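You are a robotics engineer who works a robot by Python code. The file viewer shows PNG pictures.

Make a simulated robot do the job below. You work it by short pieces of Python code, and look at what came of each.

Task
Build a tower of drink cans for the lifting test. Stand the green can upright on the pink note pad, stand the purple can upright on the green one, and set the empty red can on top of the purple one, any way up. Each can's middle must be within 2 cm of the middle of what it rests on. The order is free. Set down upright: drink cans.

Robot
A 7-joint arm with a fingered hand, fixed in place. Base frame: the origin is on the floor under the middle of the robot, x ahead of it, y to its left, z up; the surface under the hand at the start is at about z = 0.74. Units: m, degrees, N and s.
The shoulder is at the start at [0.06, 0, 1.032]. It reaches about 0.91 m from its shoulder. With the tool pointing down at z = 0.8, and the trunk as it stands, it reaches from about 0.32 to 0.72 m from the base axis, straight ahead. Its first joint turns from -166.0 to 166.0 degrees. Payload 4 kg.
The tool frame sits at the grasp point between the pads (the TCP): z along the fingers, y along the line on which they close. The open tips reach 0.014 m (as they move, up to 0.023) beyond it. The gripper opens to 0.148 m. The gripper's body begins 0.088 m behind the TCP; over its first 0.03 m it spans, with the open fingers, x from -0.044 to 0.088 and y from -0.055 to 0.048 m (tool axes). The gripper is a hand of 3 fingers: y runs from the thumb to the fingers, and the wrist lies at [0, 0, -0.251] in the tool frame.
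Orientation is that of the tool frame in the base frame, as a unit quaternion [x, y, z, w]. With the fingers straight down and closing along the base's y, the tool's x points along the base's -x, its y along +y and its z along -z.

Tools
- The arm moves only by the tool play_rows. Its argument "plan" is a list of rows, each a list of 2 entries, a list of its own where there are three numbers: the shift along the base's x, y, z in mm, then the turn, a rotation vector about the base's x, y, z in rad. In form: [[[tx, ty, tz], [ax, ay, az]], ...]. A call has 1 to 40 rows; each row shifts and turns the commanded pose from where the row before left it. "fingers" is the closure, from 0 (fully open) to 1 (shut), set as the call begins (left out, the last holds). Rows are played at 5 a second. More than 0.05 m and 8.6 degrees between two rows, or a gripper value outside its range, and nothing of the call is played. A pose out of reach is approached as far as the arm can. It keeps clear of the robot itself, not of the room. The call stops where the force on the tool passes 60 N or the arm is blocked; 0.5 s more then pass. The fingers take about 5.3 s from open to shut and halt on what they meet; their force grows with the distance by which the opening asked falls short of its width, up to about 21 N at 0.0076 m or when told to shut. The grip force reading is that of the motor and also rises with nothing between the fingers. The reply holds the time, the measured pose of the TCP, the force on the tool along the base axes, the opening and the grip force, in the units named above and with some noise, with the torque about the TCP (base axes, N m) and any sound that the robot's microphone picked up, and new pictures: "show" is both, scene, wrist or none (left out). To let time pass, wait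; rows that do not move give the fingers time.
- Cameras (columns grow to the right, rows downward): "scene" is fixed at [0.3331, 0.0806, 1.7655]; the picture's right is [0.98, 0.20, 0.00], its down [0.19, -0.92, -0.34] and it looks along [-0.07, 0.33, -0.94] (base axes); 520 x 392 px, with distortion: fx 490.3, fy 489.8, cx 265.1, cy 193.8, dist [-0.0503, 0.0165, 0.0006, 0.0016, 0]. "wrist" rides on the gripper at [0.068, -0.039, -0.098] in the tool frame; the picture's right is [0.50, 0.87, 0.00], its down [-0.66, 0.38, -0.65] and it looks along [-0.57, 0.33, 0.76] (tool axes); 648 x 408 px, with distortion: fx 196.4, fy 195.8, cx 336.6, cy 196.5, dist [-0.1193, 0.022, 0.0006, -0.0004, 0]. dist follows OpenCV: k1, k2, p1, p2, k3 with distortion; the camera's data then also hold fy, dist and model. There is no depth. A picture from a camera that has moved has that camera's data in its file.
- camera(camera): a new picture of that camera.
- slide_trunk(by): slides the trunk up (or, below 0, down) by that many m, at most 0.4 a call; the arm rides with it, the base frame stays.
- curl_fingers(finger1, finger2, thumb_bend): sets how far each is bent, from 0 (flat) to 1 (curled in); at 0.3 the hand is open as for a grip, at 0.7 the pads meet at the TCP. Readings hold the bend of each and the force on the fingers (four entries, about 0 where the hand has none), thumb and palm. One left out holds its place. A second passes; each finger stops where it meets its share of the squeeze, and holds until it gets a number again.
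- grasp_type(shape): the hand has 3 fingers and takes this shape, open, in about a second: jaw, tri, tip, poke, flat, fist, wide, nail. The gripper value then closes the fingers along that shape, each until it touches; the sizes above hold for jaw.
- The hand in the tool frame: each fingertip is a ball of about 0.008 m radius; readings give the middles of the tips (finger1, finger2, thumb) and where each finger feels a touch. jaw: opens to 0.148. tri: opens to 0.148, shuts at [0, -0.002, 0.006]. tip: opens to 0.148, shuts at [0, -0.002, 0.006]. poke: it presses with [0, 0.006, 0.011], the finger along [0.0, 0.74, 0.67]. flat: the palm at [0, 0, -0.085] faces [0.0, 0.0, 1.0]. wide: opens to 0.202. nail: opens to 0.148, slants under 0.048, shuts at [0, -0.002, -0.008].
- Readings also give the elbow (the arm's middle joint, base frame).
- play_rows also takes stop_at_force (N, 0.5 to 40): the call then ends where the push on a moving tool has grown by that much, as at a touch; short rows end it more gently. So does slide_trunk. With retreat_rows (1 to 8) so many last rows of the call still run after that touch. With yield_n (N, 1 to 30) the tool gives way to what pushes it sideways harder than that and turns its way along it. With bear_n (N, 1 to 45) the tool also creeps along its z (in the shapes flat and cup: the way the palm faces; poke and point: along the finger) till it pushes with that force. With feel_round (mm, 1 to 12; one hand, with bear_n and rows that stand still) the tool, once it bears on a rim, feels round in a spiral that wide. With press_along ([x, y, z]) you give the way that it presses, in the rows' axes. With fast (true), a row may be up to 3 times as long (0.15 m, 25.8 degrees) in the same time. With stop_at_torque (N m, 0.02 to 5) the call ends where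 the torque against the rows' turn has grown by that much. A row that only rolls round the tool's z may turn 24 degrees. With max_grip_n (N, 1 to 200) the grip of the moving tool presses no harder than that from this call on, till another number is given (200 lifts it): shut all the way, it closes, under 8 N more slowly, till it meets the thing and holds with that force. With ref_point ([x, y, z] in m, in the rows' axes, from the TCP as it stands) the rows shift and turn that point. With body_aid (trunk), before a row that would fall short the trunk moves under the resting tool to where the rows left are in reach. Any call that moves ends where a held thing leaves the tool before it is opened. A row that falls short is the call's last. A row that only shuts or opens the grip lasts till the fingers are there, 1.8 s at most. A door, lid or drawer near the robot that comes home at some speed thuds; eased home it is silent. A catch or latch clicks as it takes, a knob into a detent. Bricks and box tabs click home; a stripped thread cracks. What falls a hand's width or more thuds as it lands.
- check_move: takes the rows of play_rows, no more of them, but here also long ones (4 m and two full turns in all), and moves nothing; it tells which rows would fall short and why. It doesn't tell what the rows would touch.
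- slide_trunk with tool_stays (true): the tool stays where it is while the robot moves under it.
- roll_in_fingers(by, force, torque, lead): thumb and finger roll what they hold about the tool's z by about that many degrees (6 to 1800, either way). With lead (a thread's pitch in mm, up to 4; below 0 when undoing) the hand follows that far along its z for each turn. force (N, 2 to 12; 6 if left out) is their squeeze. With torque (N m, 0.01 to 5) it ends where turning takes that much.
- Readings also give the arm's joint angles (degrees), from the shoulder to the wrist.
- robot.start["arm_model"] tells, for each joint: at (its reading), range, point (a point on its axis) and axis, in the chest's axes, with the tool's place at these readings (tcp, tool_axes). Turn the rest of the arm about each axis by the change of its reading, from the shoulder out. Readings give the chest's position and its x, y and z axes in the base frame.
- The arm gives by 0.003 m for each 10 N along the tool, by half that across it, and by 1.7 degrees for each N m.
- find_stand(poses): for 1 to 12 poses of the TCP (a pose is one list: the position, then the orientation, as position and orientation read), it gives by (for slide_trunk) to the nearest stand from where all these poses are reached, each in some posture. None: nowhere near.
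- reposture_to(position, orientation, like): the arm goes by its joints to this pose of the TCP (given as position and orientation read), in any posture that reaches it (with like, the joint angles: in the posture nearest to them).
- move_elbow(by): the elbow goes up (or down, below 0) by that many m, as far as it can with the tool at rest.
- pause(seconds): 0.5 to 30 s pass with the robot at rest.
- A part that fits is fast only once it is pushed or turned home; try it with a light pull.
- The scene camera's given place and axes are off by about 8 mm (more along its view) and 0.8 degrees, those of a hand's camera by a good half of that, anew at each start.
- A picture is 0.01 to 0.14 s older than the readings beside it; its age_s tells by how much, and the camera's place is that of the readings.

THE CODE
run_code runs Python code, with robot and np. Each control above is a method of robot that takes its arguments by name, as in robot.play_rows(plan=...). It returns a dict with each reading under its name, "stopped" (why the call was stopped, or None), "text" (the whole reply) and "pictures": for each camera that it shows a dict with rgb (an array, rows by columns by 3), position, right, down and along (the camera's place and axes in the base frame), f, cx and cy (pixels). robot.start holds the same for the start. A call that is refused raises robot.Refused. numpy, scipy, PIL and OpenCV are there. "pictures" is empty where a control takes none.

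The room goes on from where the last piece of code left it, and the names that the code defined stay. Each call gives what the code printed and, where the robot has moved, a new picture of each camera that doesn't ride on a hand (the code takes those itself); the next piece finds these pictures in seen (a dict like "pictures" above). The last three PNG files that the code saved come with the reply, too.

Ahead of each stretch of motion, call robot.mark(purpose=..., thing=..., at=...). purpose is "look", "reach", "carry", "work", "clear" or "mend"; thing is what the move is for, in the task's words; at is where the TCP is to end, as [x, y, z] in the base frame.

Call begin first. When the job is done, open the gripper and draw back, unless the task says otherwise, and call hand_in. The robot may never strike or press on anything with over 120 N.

Request:
begin()

```text
The code runs in /workdir/runs/start0.
t: 0.0
position: [0.0828, 0.5266, 1.095]
orientation: [0.0, 1.0, 0.0, 0.0]
wrist_force: [0.5, 0.5, 0.1]
torque: [0.02, -0.04, 0.0]
opening: 0.1481
grasp_force: 0.0
shape: jaw
bend: [0.3, 0.3, 0.3]
finger forces: [0.0, 0.0, 0.0, 0.0, 0.0, 0.0]
fingertips: [[0.0708, 0.041, 0.0063], [-0.0709, 0.0411, 0.006], [-0.0006, -0.0822, 0.0058]]
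joint angles: [-86.1, 30.9, 2.4, 57.7, -1.2, 91.4, -1.8]
elbow: [0.0713, 0.2042, 1.3006]
trunk travel left (down, up): [-0.467, 0.123]
chest position: [0.0005, -0.0005, 1.0313]
chest axes: [[1.0, 0.0, 0.0], [0.0, 1.0, -0.0002], [0.0, 0.0002, 1.0]]
at 0 s; pictures: scene
```

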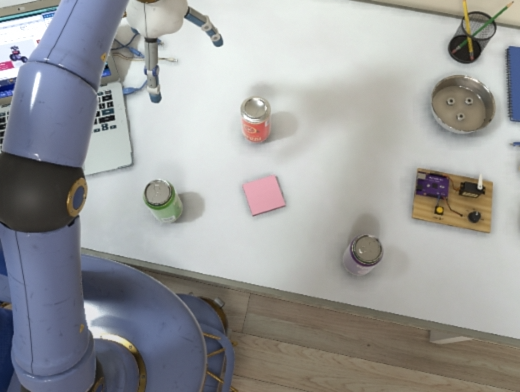

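```python
from PIL import Image
import cv2
print({k:v for k,v in robot.start.items() if k not in('pictures','text')})
s=robot.camera(camera='scene'); w=robot.camera(camera='wrist')
S=s['pictures']['scene'];W=w['pictures']['wrist']
print({k:v for k,v in S.items() if k!='rgb'});print({k:v for k,v in W.items() if k!='rgb'})
Image.fromarray(S['rgb']).resize((1560,1176),Image.LANCZOS).save('s.png')
Image.fromarray(W['rgb']).resize((1296,816),Image.LANCZOS).save('w.png')
```

```text
{'stopped': None, 't': 0.0, 'position': [0.0828, 0.5266, 1.095], 'orientation': [0.0, 1.0, 0.0, 0.0], 'wrist_force': [0.5, 0.5, 0.1], 'torque': [0.02, -0.04, 0.0], 'opening': 0.1481, 'grasp_force': 0.0, 'shape': 'jaw', 'bend': [0.3, 0.3, 0.3], 'finger forces': [0.0, 0.0, 0.0, 0.0, 0.0, 0.0], 'fingertips': [[0.0708, 0.041, 0.0063], [-0.0709, 0.0411, 0.006], [-0.0006, -0.0822, 0.0058]], 'joint angles': [-86.1, 30.9, 2.4, 57.7, -1.2, 91.4, -1.8], 'elbow': [0.0713, 0.2042, 1.3006], 'trunk travel left (down, up)': [-0.467, 0.123], 'chest position': [0.0005, -0.0005, 1.0313], 'chest axes': [[1.0, 0.0, 0.0], [0.0, 1.0, -0.0002], [0.0, 0.0002, 1.0]], 'arm_model': {'at': [-86.14, 30.86, 2.43, 57.73, -1.24, 91.43, -1.81], 'range': [[-164.0, 164.0], [-84.0, 118.0], [-147.0, 147.0], [2.0, 147.0], [-164.0, 164.0], [-115.0, 115.0], [-172.0, 172.0]], 'point': [[0.06, -0.0002, -0.1617], [0.06, -0.0002, 0.0002], [0.0635, 0.0514, 0.0869], [0.0722, 0.2033, 0.2705], [0.0763, 0.3058, 0.3096], [0.0832, 0.5255, 0.3152], [0.0832, 0.5255, 0.2452]], 'axis': [[0.0, 0.0002, -1.0], [-0.9977, 0.0673, 0.0001], [0.0346, 0.5115, 0.8586], [-0.9993, 0.031, 0.0217], [0.0316, 0.9992, 0.0253], [-0.9995, 0.0316, 0.0001], [-0.0001, 0.0003, -1.0]], 'slides': [False, False, False, False, False, False, False], 'tcp': [0.0832, 0.5256, 0.0645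], 'tool_axes': [[-1.0, 0.0, 0.0001], [0.0, 1.0, 0.0003], [-0.0001, 0.0003, -1.0]]}}
{'position': array([0.3331, 0.0806, 1.7655]), 'right': array([0.9805, 0.1967, 0.    ]), 'down': array([ 0.1851, -0.9227, -0.3383]), 'along': array([-0.0665,  0.3316, -0.9411]), 'f': 490.3, 'cx': 265.1, 'cy': 193.8, 'fy': 489.8, 'dist': array([-0.0503,  0.0165,  0.0006,  0.0016,  0.    ]), 'model': 'radial', 'age_s': 0.032}
{'position': array([0.0136, 0.4872, 1.1933]), 'right': array([-5.001e-01,  8.659e-01,  1.000e-04]), 'down': array([0.6554, 0.3784, 0.6536]), 'along': array([ 0.5659,  0.3269, -0.7568]), 'f': 196.4, 'cx': 336.6, 'cy': 196.5, 'fy': 195.8, 'dist': array([-0.1193,  0.022 ,  0.0006, -0.0004,  0.    ]), 'model': 'radial', 'age_s': 0.013}
at 0 s; pictures: s.png, w.png
```

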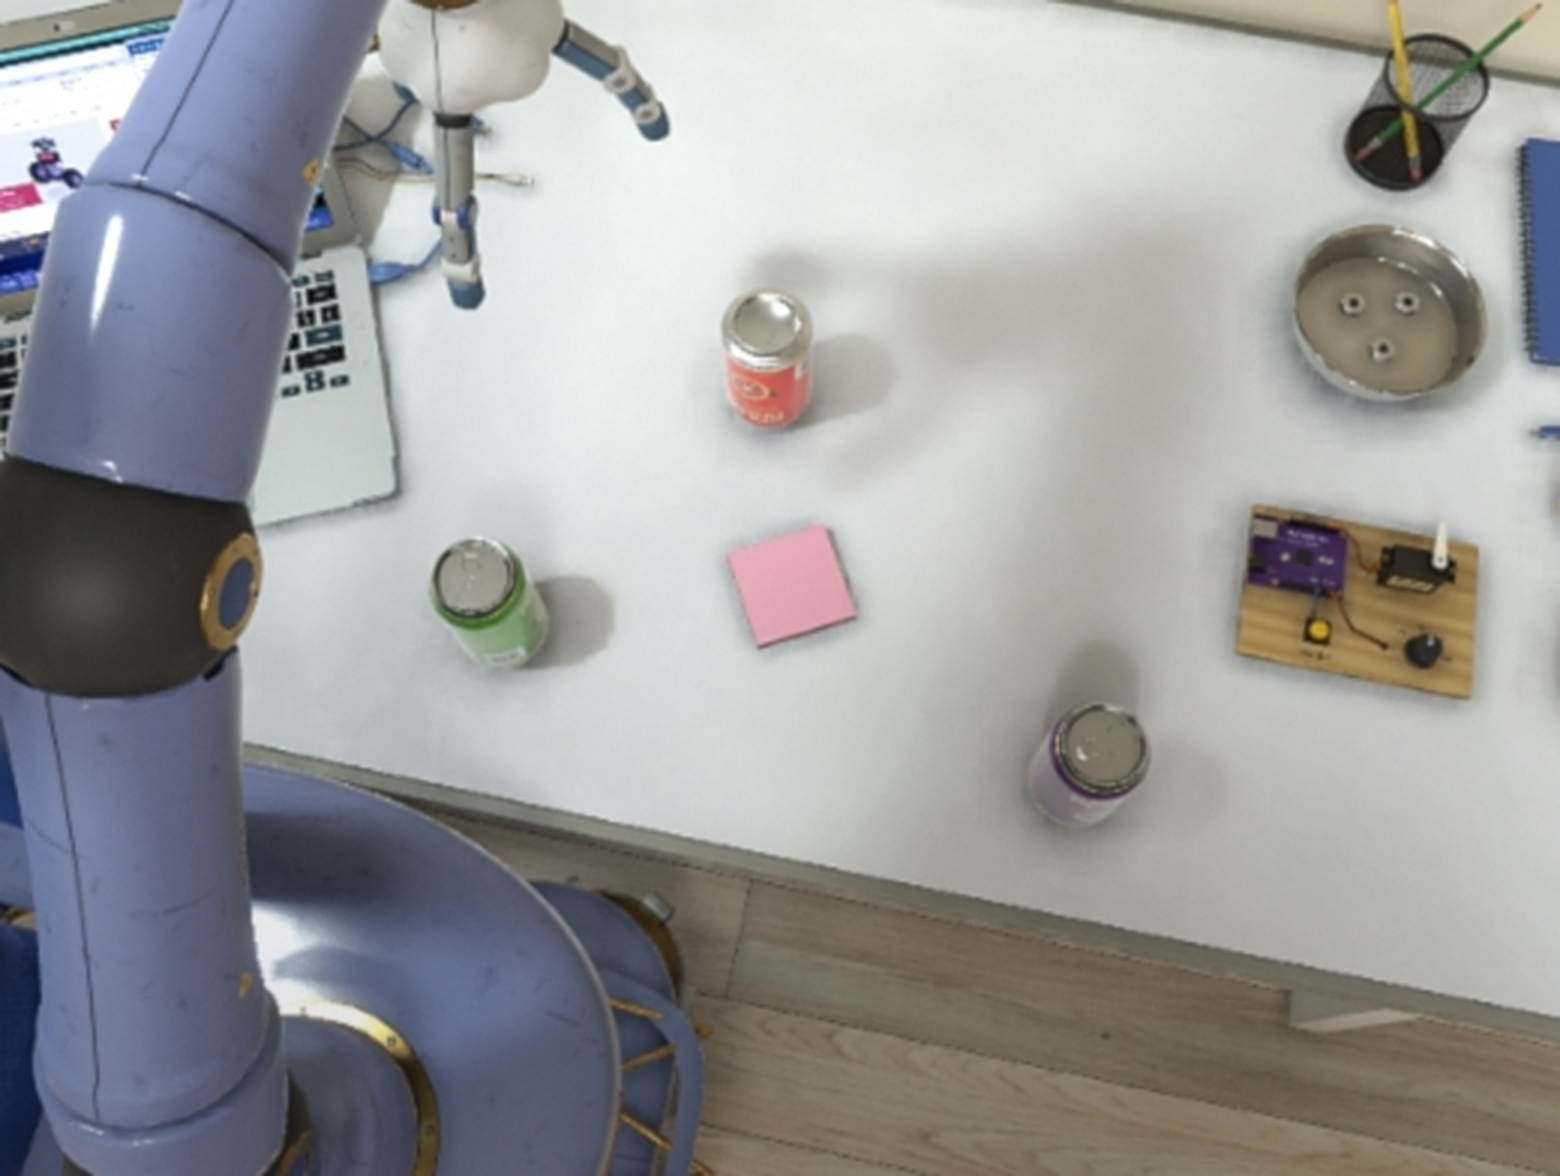

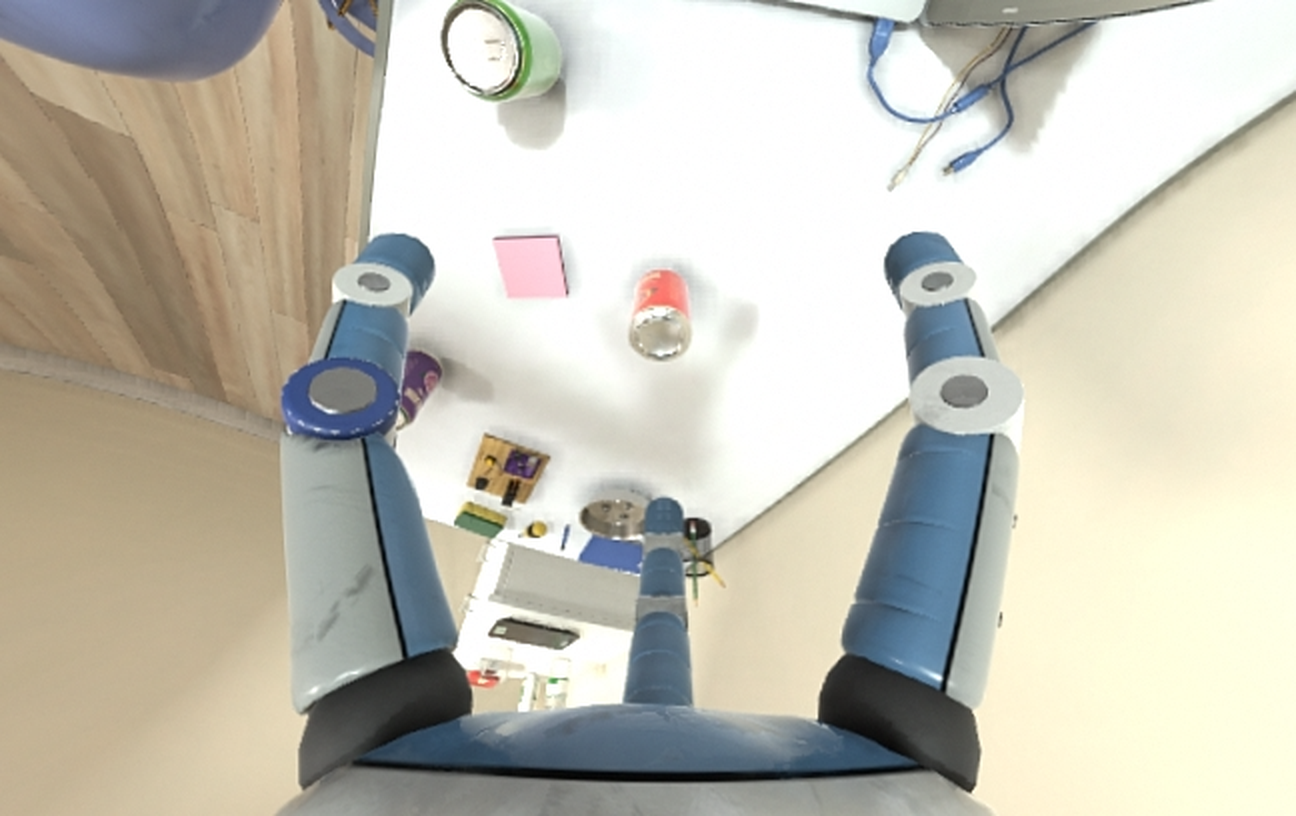

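```python
def avg(cam,n=8):
    ps=[robot.camera(camera=cam)['pictures'][cam] for _ in range(n)]
    P=dict(ps[-1]); P['rgb']=np.mean([p['rgb'].astype(float) for p in ps],0).clip(0,255).astype(np.uint8)
    for k in ('position','right','down','along'): P[k]=np.mean([p[k] for p in ps],0)
    return P
S0=avg('scene');W0=avg('wrist')
def crop(P,cx,cy,h,k):
    im=Image.fromarray(P['rgb']).crop((cx-h,cy-h,cx+h,cy+h)).resize((2*h*k,2*h*k),Image.BICUBIC); return im
def sheet(ims,name,cols=2):
    w,h=ims[0].size; rows=(len(ims)+cols-1)//cols
    o=Image.new('RGB',(w*cols,h*rows))
    for i,m in enumerate(ims): o.paste(m,((i%cols)*w,(i//cols)*h))
    o.save(name)
sheet([crop(S0,163,200,30,10),crop(S0,256,120,30,10),crop(S0,264,195,30,10),crop(S0,363,255,30,10)],'a.png')
sheet([crop(W0,250,30,37,8),crop(W0,330,157,37,8),crop(W0,265,133,37,8),crop(W0,210,195,37,8)],'b.png')
```

```text
at 0 s; pictures: a.png, b.png
```

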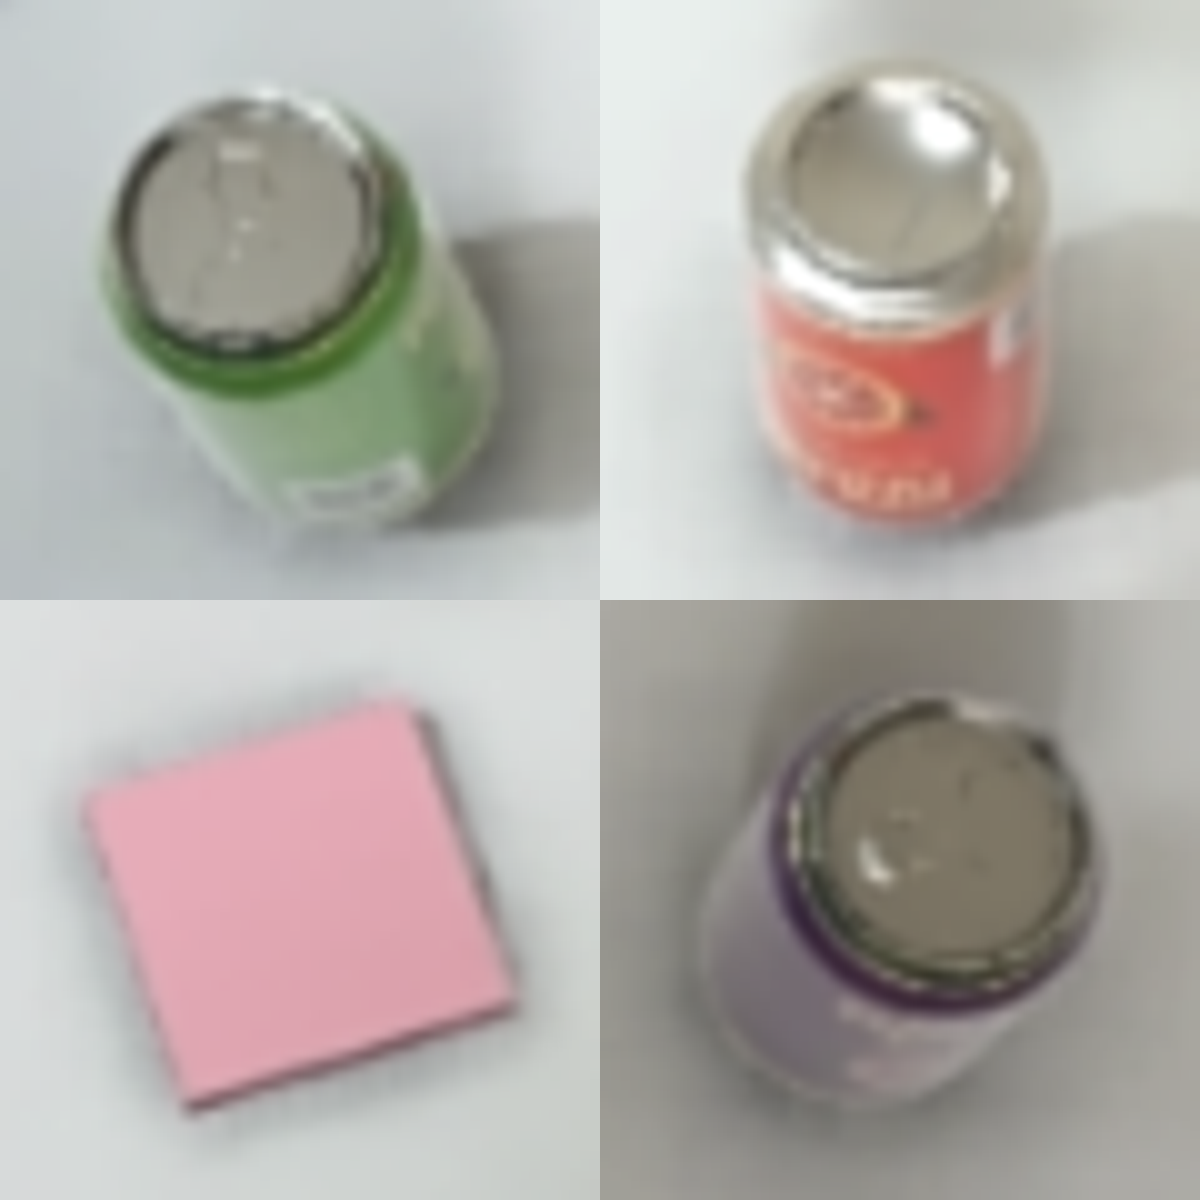

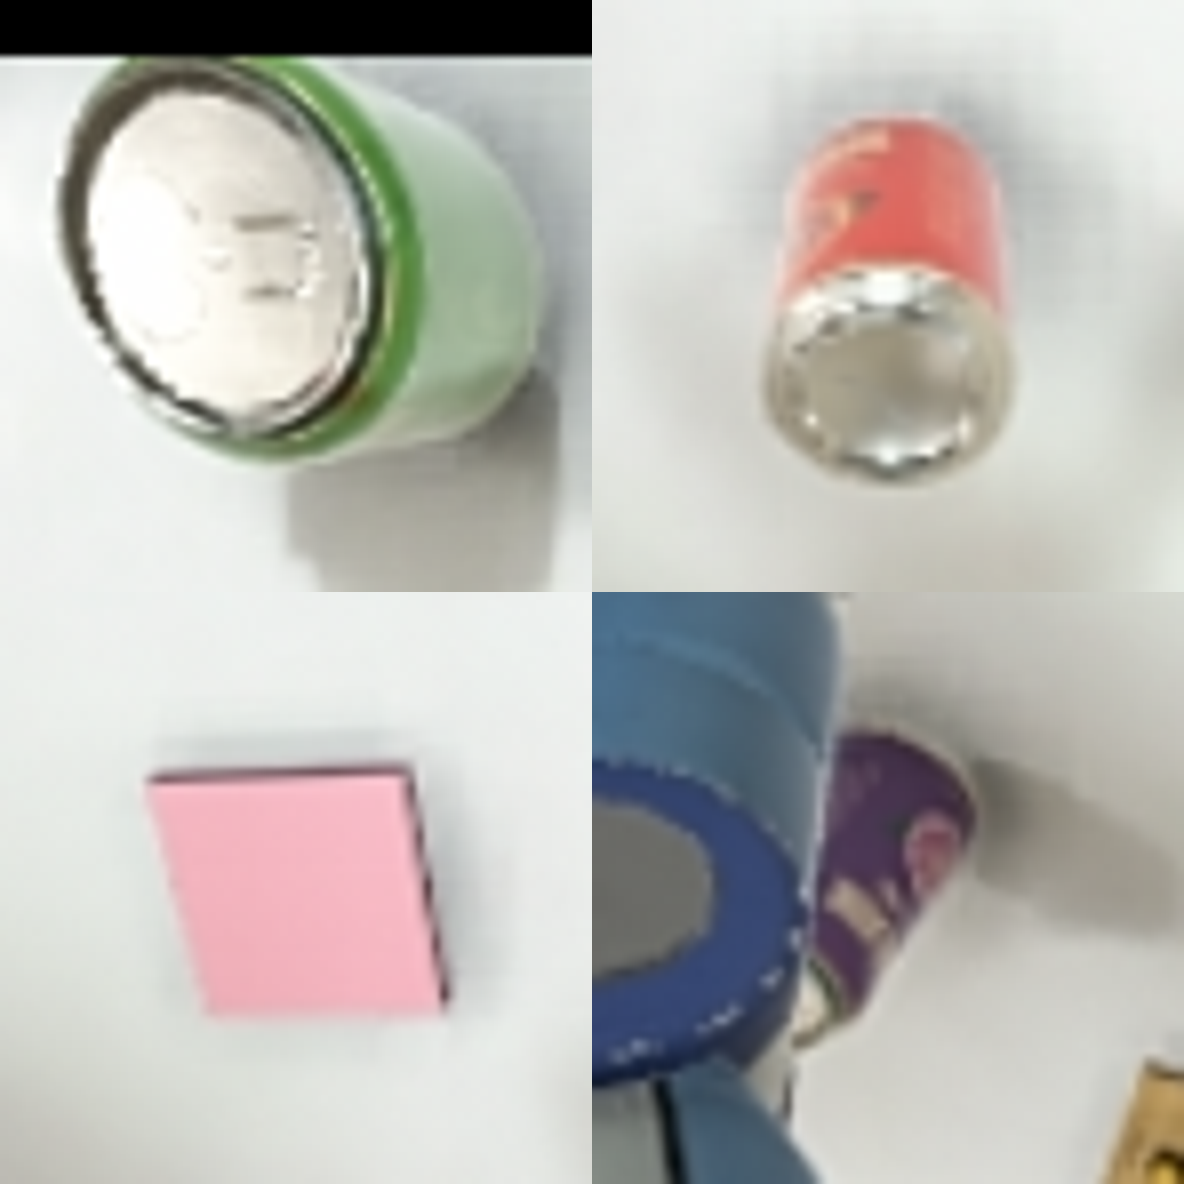

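```python
def KK(P): return np.array([[P['f'],0,P['cx']],[0,P['fy'],P['cy']],[0,0,1.]])
def RR(P): return np.array([P['right'],P['down'],P['along']],float)
def ray(P,u,v):
    x=cv2.undistortPointsIter(np.array([[[u,v]]],float),KK(P),np.array(P['dist'],float),None,None,(3,100,1e-9))[0,0]
    d=RR(P).T@np.array([x[0],x[1],1]); return np.array(P['position'],float),d/np.linalg.norm(d)
def onz(P,u,v,z):
    o,d=ray(P,u,v); return o+d*(z-o[2])/d[2]
def proj(P,X):
    X=np.atleast_2d(X).astype(float); c=(X-P['position'])@RR(P).T
    return cv2.projectPoints(c,np.zeros(3),np.zeros(3),KK(P),np.array(P['dist'],float))[0][:,0]
def tri(rs):
    A=np.zeros((3,3));b=np.zeros(3)
    for o,d in rs:
        M=np.eye(3)-np.outer(d,d);A+=M;b+=M@o
    X=np.linalg.solve(A,b); return X,[np.linalg.norm(np.cross(X-o,d)) for o,d in rs]
np.set_printoptions(precision=4,suppress=True)
def sp(cx,cy,x,y): return (cx-30+(x%600)/10-.5, cy-30+(y%600)/10-.5)
def wp(cx,cy,x,y): return (cx-37+(x%592)/8-.5, cy-37+(y%592)/8-.5)
padS=[sp(264,195,*p) for p in [(82,797),(407,692),(518,997),(188,1100)]]
padW=[wp(265,133,*p) for p in [(402,778),(443,1014),(208,1016),(147,787)]]
C=[]
for a,b in zip(padS,padW):
    X,e=tri([ray(S0,*a),ray(W0,*b)]);C.append(X);print(X,e,onz(S0,*a,.748),onz(W0,*b,.748))
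C=np.array(C);print(C.mean(0),np.linalg.norm(C-np.roll(C,1,0),axis=1))
for n,a,b in [('g',sp(163,200,252,228),wp(250,30,222,250)),('r',sp(256,120,895,182),wp(330,157,888,385))]:
    print(n,tri([ray(S0,*a),ray(W0,*b)]))
for z in (.855,.865,.88): print(z,onz(S0,*sp(363,255,945,845),z),onz(S0,*sp(363,255,790,845),z)-onz(S0,*sp(363,255,1095,845),z))
for t in robot.start['fingertips']:
    X=np.array(robot.start['position'])+np.array(t)*[-1,1,-1]; print(proj(S0,X)*3+1,proj(W0,X)*2+.5)
```

```text
[0.2065 0.4471 0.7573] [np.float64(0.0007679854951051821), np.float64(0.0007679854951049651)] [0.2058 0.4511 0.748 ] [0.21   0.4457 0.748 ]
[0.2713 0.4847 0.7568] [np.float64(0.0019788637151121596), np.float64(0.001978863715112198)] [0.2718 0.4901 0.748 ] [0.2751 0.483  0.748 ]
[0.3083 0.4196 0.756 ] [np.float64(0.002065068233301109), np.float64(0.0020650682333011286)] [0.3093 0.4241 0.748 ] [0.3122 0.4168 0.748 ]
[0.2435 0.3831 0.7576] [np.float64(0.0010228892832113833), np.float64(0.0010228892832114258)] [0.2433 0.3867 0.748 ] [0.2478 0.38   0.748 ]
[0.2574 0.4336 0.7569] [0.074  0.0749 0.0749 0.0744]
g (array([0.0591, 0.361 , 0.858 ]), [np.float64(0.001372501282578205), np.float64(0.0013725012825781628)])
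r (array([0.2089, 0.5849, 0.8535]), [np.float64(0.0024571425856016803), np.float64(0.0024571425856014894)])
0.855 [0.4805 0.3301 0.855 ] [-0.057  -0.0113  0.    ]
0.865 [0.4788 0.3274 0.865 ] [-0.0564 -0.0112  0.    ]
0.88 [0.4764 0.3233 0.88  ] [-0.0554 -0.011   0.    ]
[[407.6994  86.0734]] [[921.2387 256.9202]]
[[651.9993 124.8835]] [[672.9076 507.2342]]
[[468.8535 293.2512]] [[420.0509 258.4772]]
at 0 s; pictures: none, as the robot has not moved
```

```python
from scipy.spatial.transform import Rotation as Rot
cmd=np.array(robot.start['position'],float)
def curve(pts,rad=0.05):
    pts=[np.array(p,float) for p in pts]; out=[pts[0]]
    for i in range(1,len(pts)-1):
        a,b,c=pts[i-1],pts[i],pts[i+1]
        r_=rad[i-1] if np.ndim(rad) else rad
        l1=np.linalg.norm(b-a);l2=np.linalg.norm(c-b)
        p=b+(a-b)/l1*min(r_,l1*(1 if i==1 else .5)); q=b+(c-b)/l2*min(r_,l2*(1 if i==len(pts)-2 else .5))
        for t in np.linspace(0,1,20): out.append((1-t)**2*p+2*t*(1-t)*b+t*t*q)
    out.append(pts[-1]); return np.array(out)
def rows_to(pts,step=0.04,rad=0.05,acc=0.012,start=None):
    c=curve([cmd if start is None else start]+list(pts),rad)
    s=np.r_[0,np.cumsum(np.linalg.norm(np.diff(c,axis=0),axis=1))];L=s[-1]
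    n=1
    while True:
        i=np.arange(n); v=np.minimum(step,np.minimum(i+.6,n-1-i+.6)*acc)
        if v.sum()>=L: break
        n+=1
    u=np.r_[0,np.cumsum(v)]*L/v.sum()
    P=np.array([np.interp(u,s,c[:,k]) for k in range(3)]).T
    return [[(d*1000).round(3).tolist(),[0,0,0]] for d in np.diff(P,axis=0)]
Z=[[0,0,0],[0,0,0]]
def rep(r):
    for k in r:
        if k not in('text','pictures','chest axes','chest position','trunk travel left (down, up)','shape','elbow'): print(' ',k,r[k])
def go(pts,step=0.04,rad=0.05,acc=0.012,extra=0,**kw):
    global cmd,last
    rows=rows_to(pts,step,rad,acc)+[Z]*extra
    r=robot.play_rows(plan=rows,**kw); last=r
    cmd=np.array(r['position'],float) if r['stopped'] else np.array(pts[-1],float)
    rep(r); return r
G=np.array([0.059,0.361]);PAD=np.array([0.258,0.435]);PU=np.array([0.480,0.330]);RE=np.array([0.209,0.585])
chk=[[*G,.92],[*G,.82],[*G,.87],[*PAD,.87],[*PAD,.83],[*PAD,.93],[*PU,.93],[*PU,.82],[*PU,1.0],[*PAD,1.0],[*PAD,1.04],[*RE,1.04],[*RE,.82],[*RE,1.11],[*PAD,1.11],[*PAD,1.17]]
d=np.diff(np.array([cmd]+chk),axis=0)*1000
print(robot.check_move(plan=[[x.tolist(),[0,0,0]] for x in d])['text'])
robot.mark(purpose='reach',thing='green can',at=[*G,0.82])
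r=go([[*G,0.98],[*G,0.915]],rad=0.06,fingers=0.2)
W1=avg('wrist',4);R1=r
Image.fromarray(W1['rgb']).resize((1296,816),Image.LANCZOS).save('w.png')
```

```text
would fall short: row 14 (row 14: the arm is stretched; short by 0.055 m and 0.0 degrees; another posture of the arm reaches the last pose; with body_aid the robot looks for a place from which the rows are in reach)
fingertips at the last pose, as now bent (base frame): [[0.187, 0.475, 1.165], [0.329, 0.475, 1.165], [0.258, 0.352, 1.165]]
  stopped None
  t 2.5
  position [0.0607, 0.3599, 0.9154]
  orientation [0.0, 1.0, -0.001, 0.0]
  wrist_force [0.0, 1.0, 0.1]
  torque [-0.01, 0.03, 0.0]
  opening 0.116
  grasp_force 0.1
  bend [0.38, 0.38, 0.39]
  finger forces [0.0, 0.0, 0.0, 0.0, 0.0, 0.0]
  fingertips [[0.0581, 0.0332, 0.0068], [-0.0579, 0.0328, 0.0062], [0.0007, -0.0668, 0.0063]]
  joint angles [-85.0, 10.4, 5.5, 121.9, -1.4, 47.8, 1.3]
  joints allow a turn about the tool's z of [180.0, -180.0]
at 2 s; pictures: scene, w.png
```

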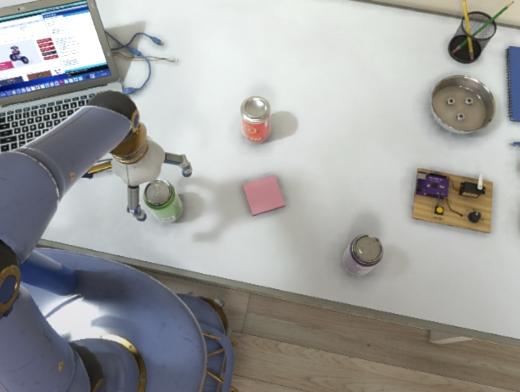

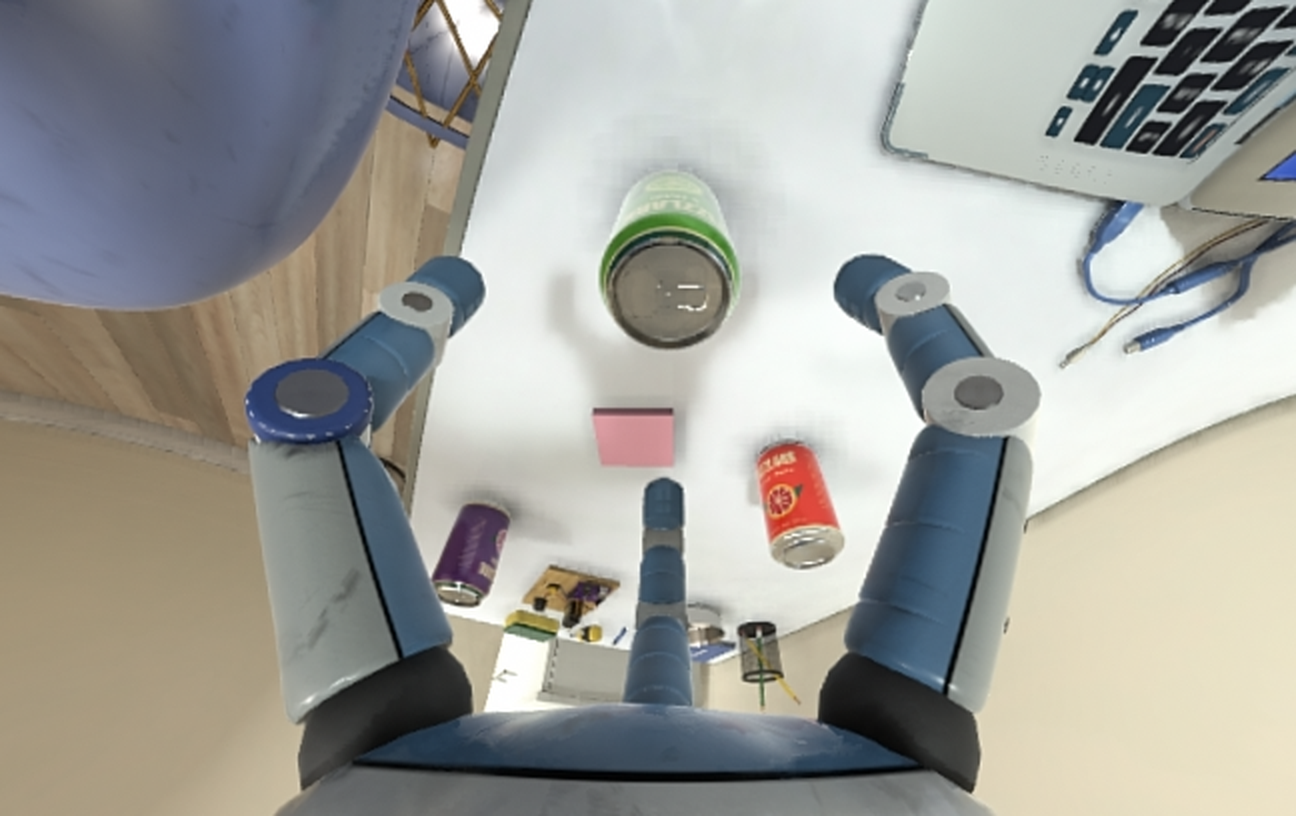

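```python
print({k:v for k,v in W1.items() if k!='rgb'})
sheet([crop(W1,335,130,50,6),crop(W1,317,218,50,6),crop(W1,400,252,50,6),crop(W1,236,277,50,6)],'b.png')
S1=avg('scene',4)
sheet([crop(S1,140,180,60,10)],'a.png',1)
```

```text
{'position': array([-0.0078,  0.3197,  1.0123]), 'right': array([-0.4994,  0.8664, -0.0002]), 'down': array([0.6564, 0.3785, 0.6526]), 'along': array([ 0.5654,  0.3258, -0.7577]), 'f': 196.4, 'cx': 336.6, 'cy': 196.5, 'fy': 195.8, 'dist': array([-0.1193,  0.022 ,  0.0006, -0.0004,  0.    ]), 'model': 'radial', 'age_s': 0.042}
at 2 s; pictures: b.png, a.png
```

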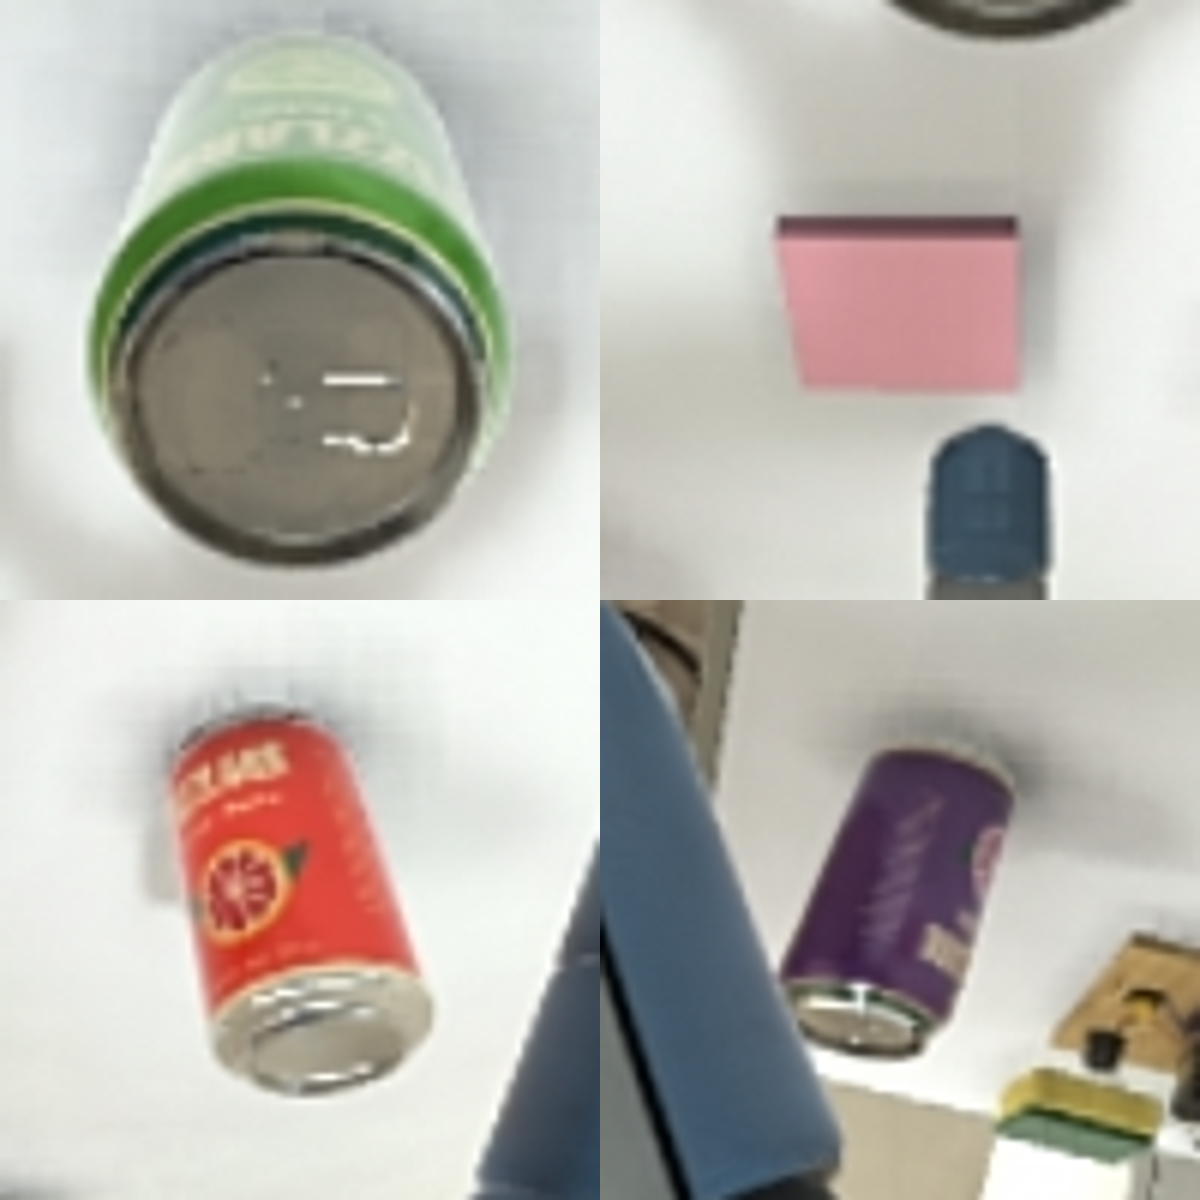

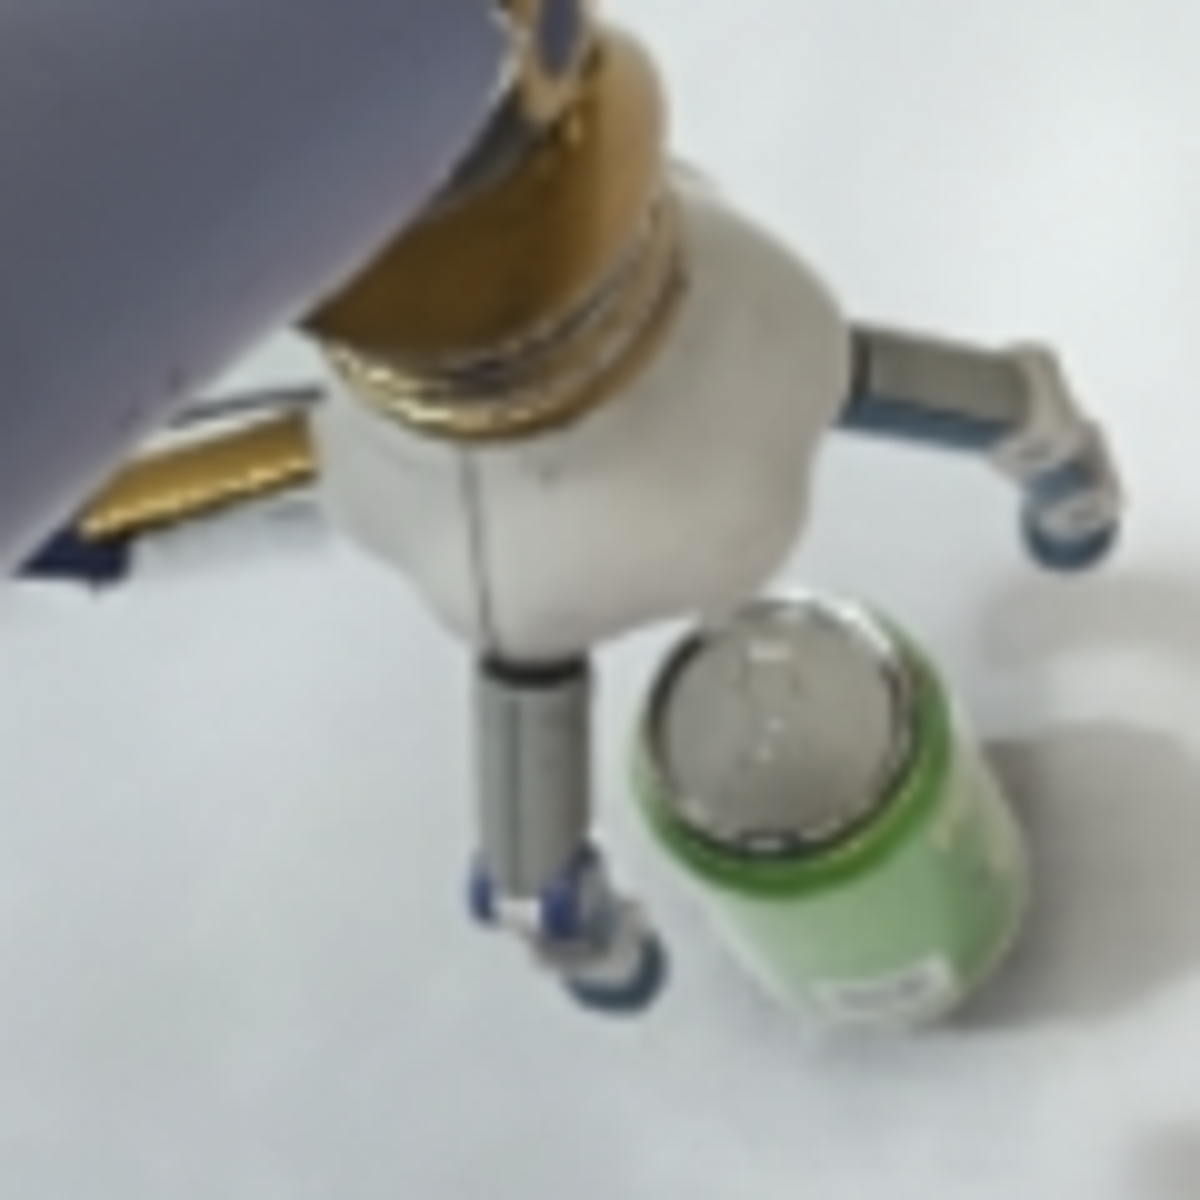

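```python
from scipy.optimize import least_squares
def w6(cx,cy,x,y): return (cx-50+(x%600)/6-.5, cy-50+(y%600)/6-.5)
def tips(r): return np.array(r['position'])+Rot.from_quat(r['orientation']).apply(np.array(r['fingertips']))
def adj(P,e):
    Q=dict(P);R=RR(P); Q['position']=np.array(P['position'])+R.T@e[:3]
    R2=Rot.from_rotvec(e[3:]).as_matrix()@R; Q['right'],Q['down'],Q['along']=R2; return Q
obs=[]
padW1=[w6(317,218,*p) for p in [(1019,237),(1019,391),(802,388),(776,237)]]
for i in range(4): obs+=[('s',S0,'p%d'%i,padS[i],.4),('w',W0,'p%d'%i,padW[i],.5),('w',W1,'p%d'%i,padW1[i],.6)]
obs+=[('s',S0,'g',sp(163,200,252,226),.5),('w',W0,'g',wp(250,30,222,252),.7),('w',W1,'g',w6(335,130,299,408),1)]
obs+=[('s',S0,'r',sp(256,120,895,182),.5),('w',W0,'r',wp(330,157,888,392),.7),('w',W1,'r',w6(400,252,327,1052),.8)]
obs+=[('s',S0,'u',sp(363,255,955,838),.8),('w',W1,'u',w6(236,277,860,1030),.8)]
obs+=[('w',W1,'b0',w6(317,218,1017,216),.5),('w',W1,'b3',w6(317,218,778,216),.5)]
T0=tips(robot.start);T1=tips(R1)
fix=[('s',S0,T0[2],(465/3,289/3),1),('s',S0,T0[1],(652/3,122/3),1),('s',S1,T1[2],(80+61.6-.5,120+96.4-.5),.7),('s',S1,T1[1],(80+106.9-.5,120+52.4-.5),.7),
('w',W1,T1[0],(868/2,287/2),2.5),('w',W1,T1[2],(452/2,288/2),2.5),('w',W1,T1[1],(664/2,497/2),2)]
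names=['p0','p1','p2','p3','g','r','u']
def BA():
    def res(x):
        e={'s':x[:6],'w':x[6:12]};X=dict(zip(names,x[12:].reshape(-1,3)));o=[x[:3]/[.006,.006,.01],x[3:6]/.01,x[6:9]/.004,x[9:12]/.006]
        for c,P,n,uv,sg in obs:
            if n in X:o.append((proj(adj(P,e[c]),X[n])[0]-uv)/sg)
        for c,P,Y,uv,sg in fix: o.append((proj(adj(P,e[c]),Y)[0]-uv)/sg)
        zs=np.array([X['p%d'%i][2] for i in range(4)]);o.append((zs-zs.mean())/.0005)
        return np.concatenate(o)
    x0=np.r_[np.zeros(12),np.concatenate([tri([ray(P,*uv) for c,P,m,uv,sg in obs if m==n])[0] for n in names])]
    s=least_squares(res,x0,x_scale=.001);X=dict(zip(names,s.x[12:].reshape(-1,3)))
    print(s.cost,s.x[:6],s.x[6:12]);print(X);print('pad',np.mean([X['p%d'%i] for i in range(4)],0));return s.x[:6],s.x[6:12],X
es,ew,X=BA()
A=adj(W1,ew)
for n,uv in(('p0',w6(317,218,1017,216)),('p3',w6(317,218,778,216))): print(tri([ray(A,*uv),(X[n],np.array([0,0,1.]))]))
def over(P,circs,k=3):
    im=cv2.resize(P['rgb'],None,fx=k,fy=k,interpolation=cv2.INTER_CUBIC);t=np.linspace(0,6.2832,60)
    for x,y,z,r_ in circs:
        p=proj(P,np.c_[x+r_*np.cos(t),y+r_*np.sin(t),z+0*t]);cv2.polylines(im,[(((p+.5)*k-.5)*16).astype(np.int32)],True,(0,0,255),1,cv2.LINE_AA,4)
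    return im
cs=[]
for n in 'gru':
    x,y,z=X[n];cs+=[(x,y,z,.027),(x,y,z-.014,.033),(x,y,.753,.033)]
Image.fromarray(over(A,cs,5)[350:1600,1000:2250]).save('w.png')
Image.fromarray(over(adj(S0,es),cs,5)[400:1450,650:2000]).save('s.png')
```

```text
8.101983000340036 [ 0.0016 -0.0036 -0.0019  0.0061  0.0004  0.0053] [ 0.0044 -0.0033  0.0027  0.0028 -0.0001  0.0058]
{'p0': array([0.2077, 0.4487, 0.7471]), 'p1': array([0.2731, 0.4871, 0.7471]), 'p2': array([0.3109, 0.4212, 0.747 ]), 'p3': array([0.2456, 0.3841, 0.7471]), 'g': array([0.059 , 0.3613, 0.8496]), 'r': array([0.2095, 0.5875, 0.8486]), 'u': array([0.4856, 0.334 , 0.8498])}
pad [0.2593 0.4353 0.7471]
(array([0.2079, 0.4484, 0.7375]), [np.float64(0.0004040833838569728), np.float64(0.00040408338385700864)])
(array([0.2457, 0.3835, 0.738 ]), [np.float64(0.0005791340819449575), np.float64(0.0005791340819450816)])
at 2 s; pictures: w.png, s.png
```

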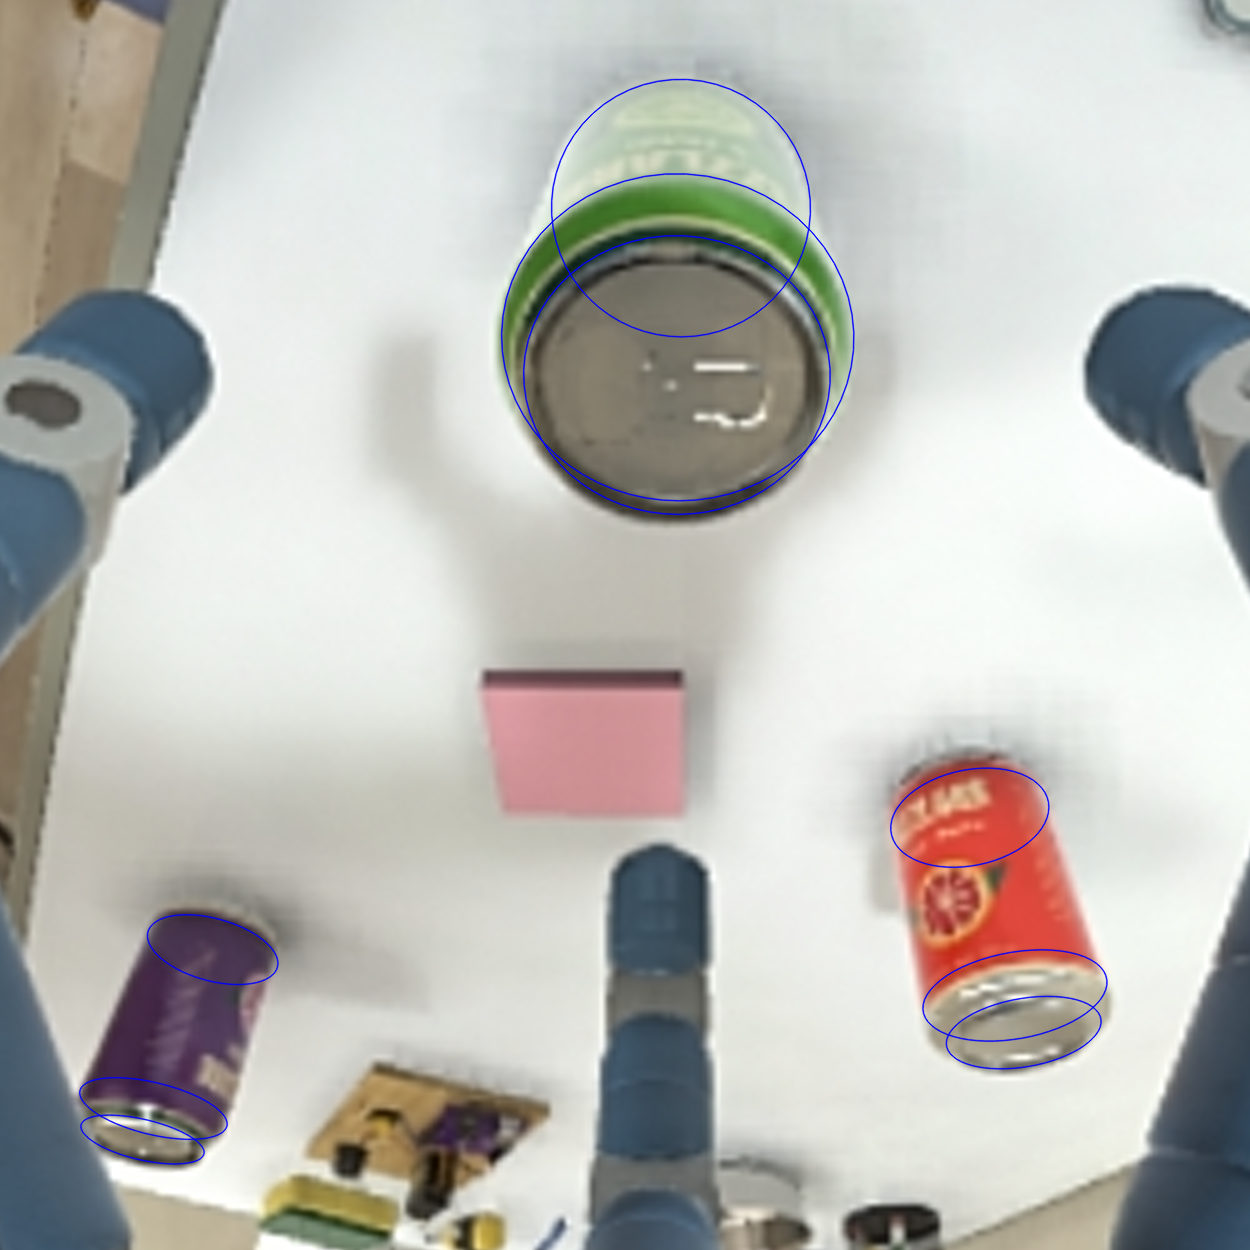

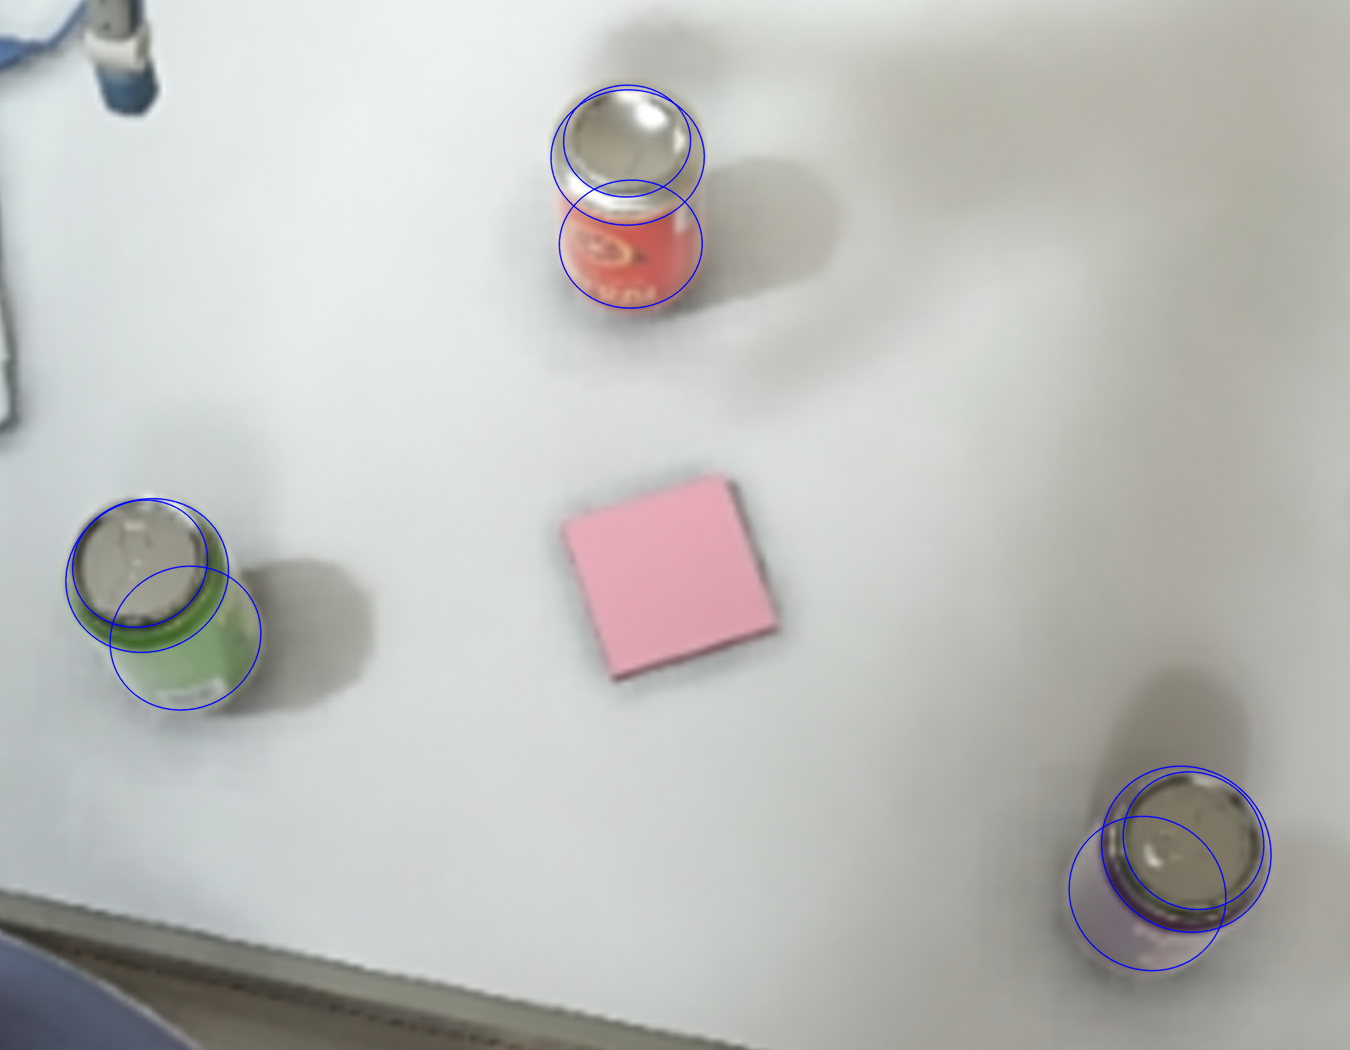

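```python
G=np.array([0.0592,0.3614]);PAD=np.array([0.2593,0.4353]);PU=np.array([0.485,0.333]);RE=np.array([0.2095,0.5875])
ZG=0.822
robot.mark(purpose='reach',thing='green can',at=[*G,ZG])
r=go([[*G,ZG]],step=0.025,acc=0.008,fingers=0.36)
if not r['stopped']:
    r=robot.play_rows(plan=[Z]*8,fingers=1.0,max_grip_n=18,show='wrist');rep(r);print(r['text'][-300:])
    Image.fromarray(r['pictures']['wrist']['rgb']).resize((1296,816),Image.LANCZOS).save('w.png')
```

```text
stopped stopped in row 7: the force on the tool passed its limit at 63 N (the readings are from after the stop); the commanded pose is now the measured one
  t 5.1
  position [0.0572, 0.3675, 0.8652]
  orientation [0.0, 0.999, 0.033, -0.037]
  wrist_force [-1.1, 0.4, 7.0]
  torque [0.21, 0.31, -0.03]
  opening 0.0885
  grasp_force 0.2
  bend [0.47, 0.46, 0.46]
  finger forces [7.2, 0.0, 0.1, 0.1, 0.1, 0.1]
  fingertips [[0.0436, 0.0251, 0.0062], [-0.0467, 0.0271, 0.0059], [0.0005, -0.0534, 0.006]]
  touch [[0.0429, 0.0275, 0.0148], None, None]
  joint angles [-81.1, 15.2, 7.0, 126.7, 4.4, 34.7, -5.8]
  joints allow a turn about the tool's z of [180.0, -230.0]
  stops so far 1, the hardest at 63 N
  stopped in row 7 the force on the tool passed its limit at 63 N (the readings are from after the stop); the commanded pose is now the measured one
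at 5 s; hardest force stop 63 N; pictures: scene
```

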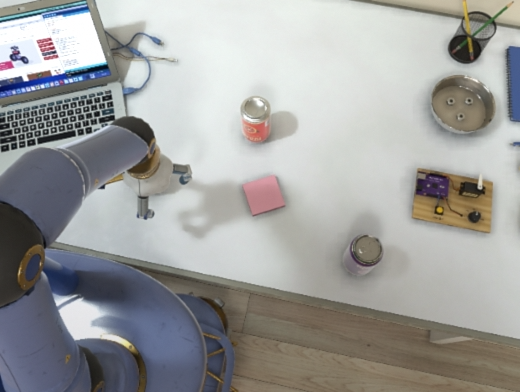

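```python
R2=r;print(r['text'])
print(tips(r), np.array(r['position'])+Rot.from_quat(r['orientation']).apply(r['touch'][0]))
W2=avg('wrist',4);S2=avg('scene',4)
Image.fromarray(over(adj(W2,ew),cs,2)).save('w.png')
sheet([crop(S2,140,180,60,10)],'a.png',1)
```

```text
t: 5.1
position: [0.0572, 0.3675, 0.8652]
orientation: [0.0, 0.999, 0.033, -0.037]
wrist_force: [-1.1, 0.4, 7.0]
torque: [0.21, 0.31, -0.03]
opening: 0.0885
grasp_force: 0.2
shape: jaw
bend: [0.47, 0.46, 0.46]
finger forces: [7.2, 0.0, 0.1, 0.1, 0.1, 0.1]
fingertips: [[0.0436, 0.0251, 0.0062], [-0.0467, 0.0271, 0.0059], [0.0005, -0.0534, 0.006]]
touch: [[0.0429, 0.0275, 0.0148], -, -]
joint angles: [-81.1, 15.2, 7.0, 126.7, 4.4, 34.7, -5.8]
elbow: [0.0772, 0.1231, 1.3438]
joints allow a turn about the tool's z of: [180.0, -230.0]
trunk travel left (down, up): [-0.468, 0.122]
chest position: [0.0001, -0.0002, 1.03]
chest axes: [[1.0, 0.0001, 0.0001], [-0.0001, 1.0, 0.0002], [-0.0001, -0.0002, 1.0]]
stops so far: 1, the hardest at 63 N
stopped in row 7: the force on the tool passed its limit at 63 N (the readings are from after the stop); the commanded pose is now the measured one
[[0.0133 0.3928 0.8639]
 [0.1034 0.395  0.8577]
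 [0.0561 0.3146 0.8557]] [0.0134 0.3958 0.8555]
at 5 s; pictures: w.png, a.png
```

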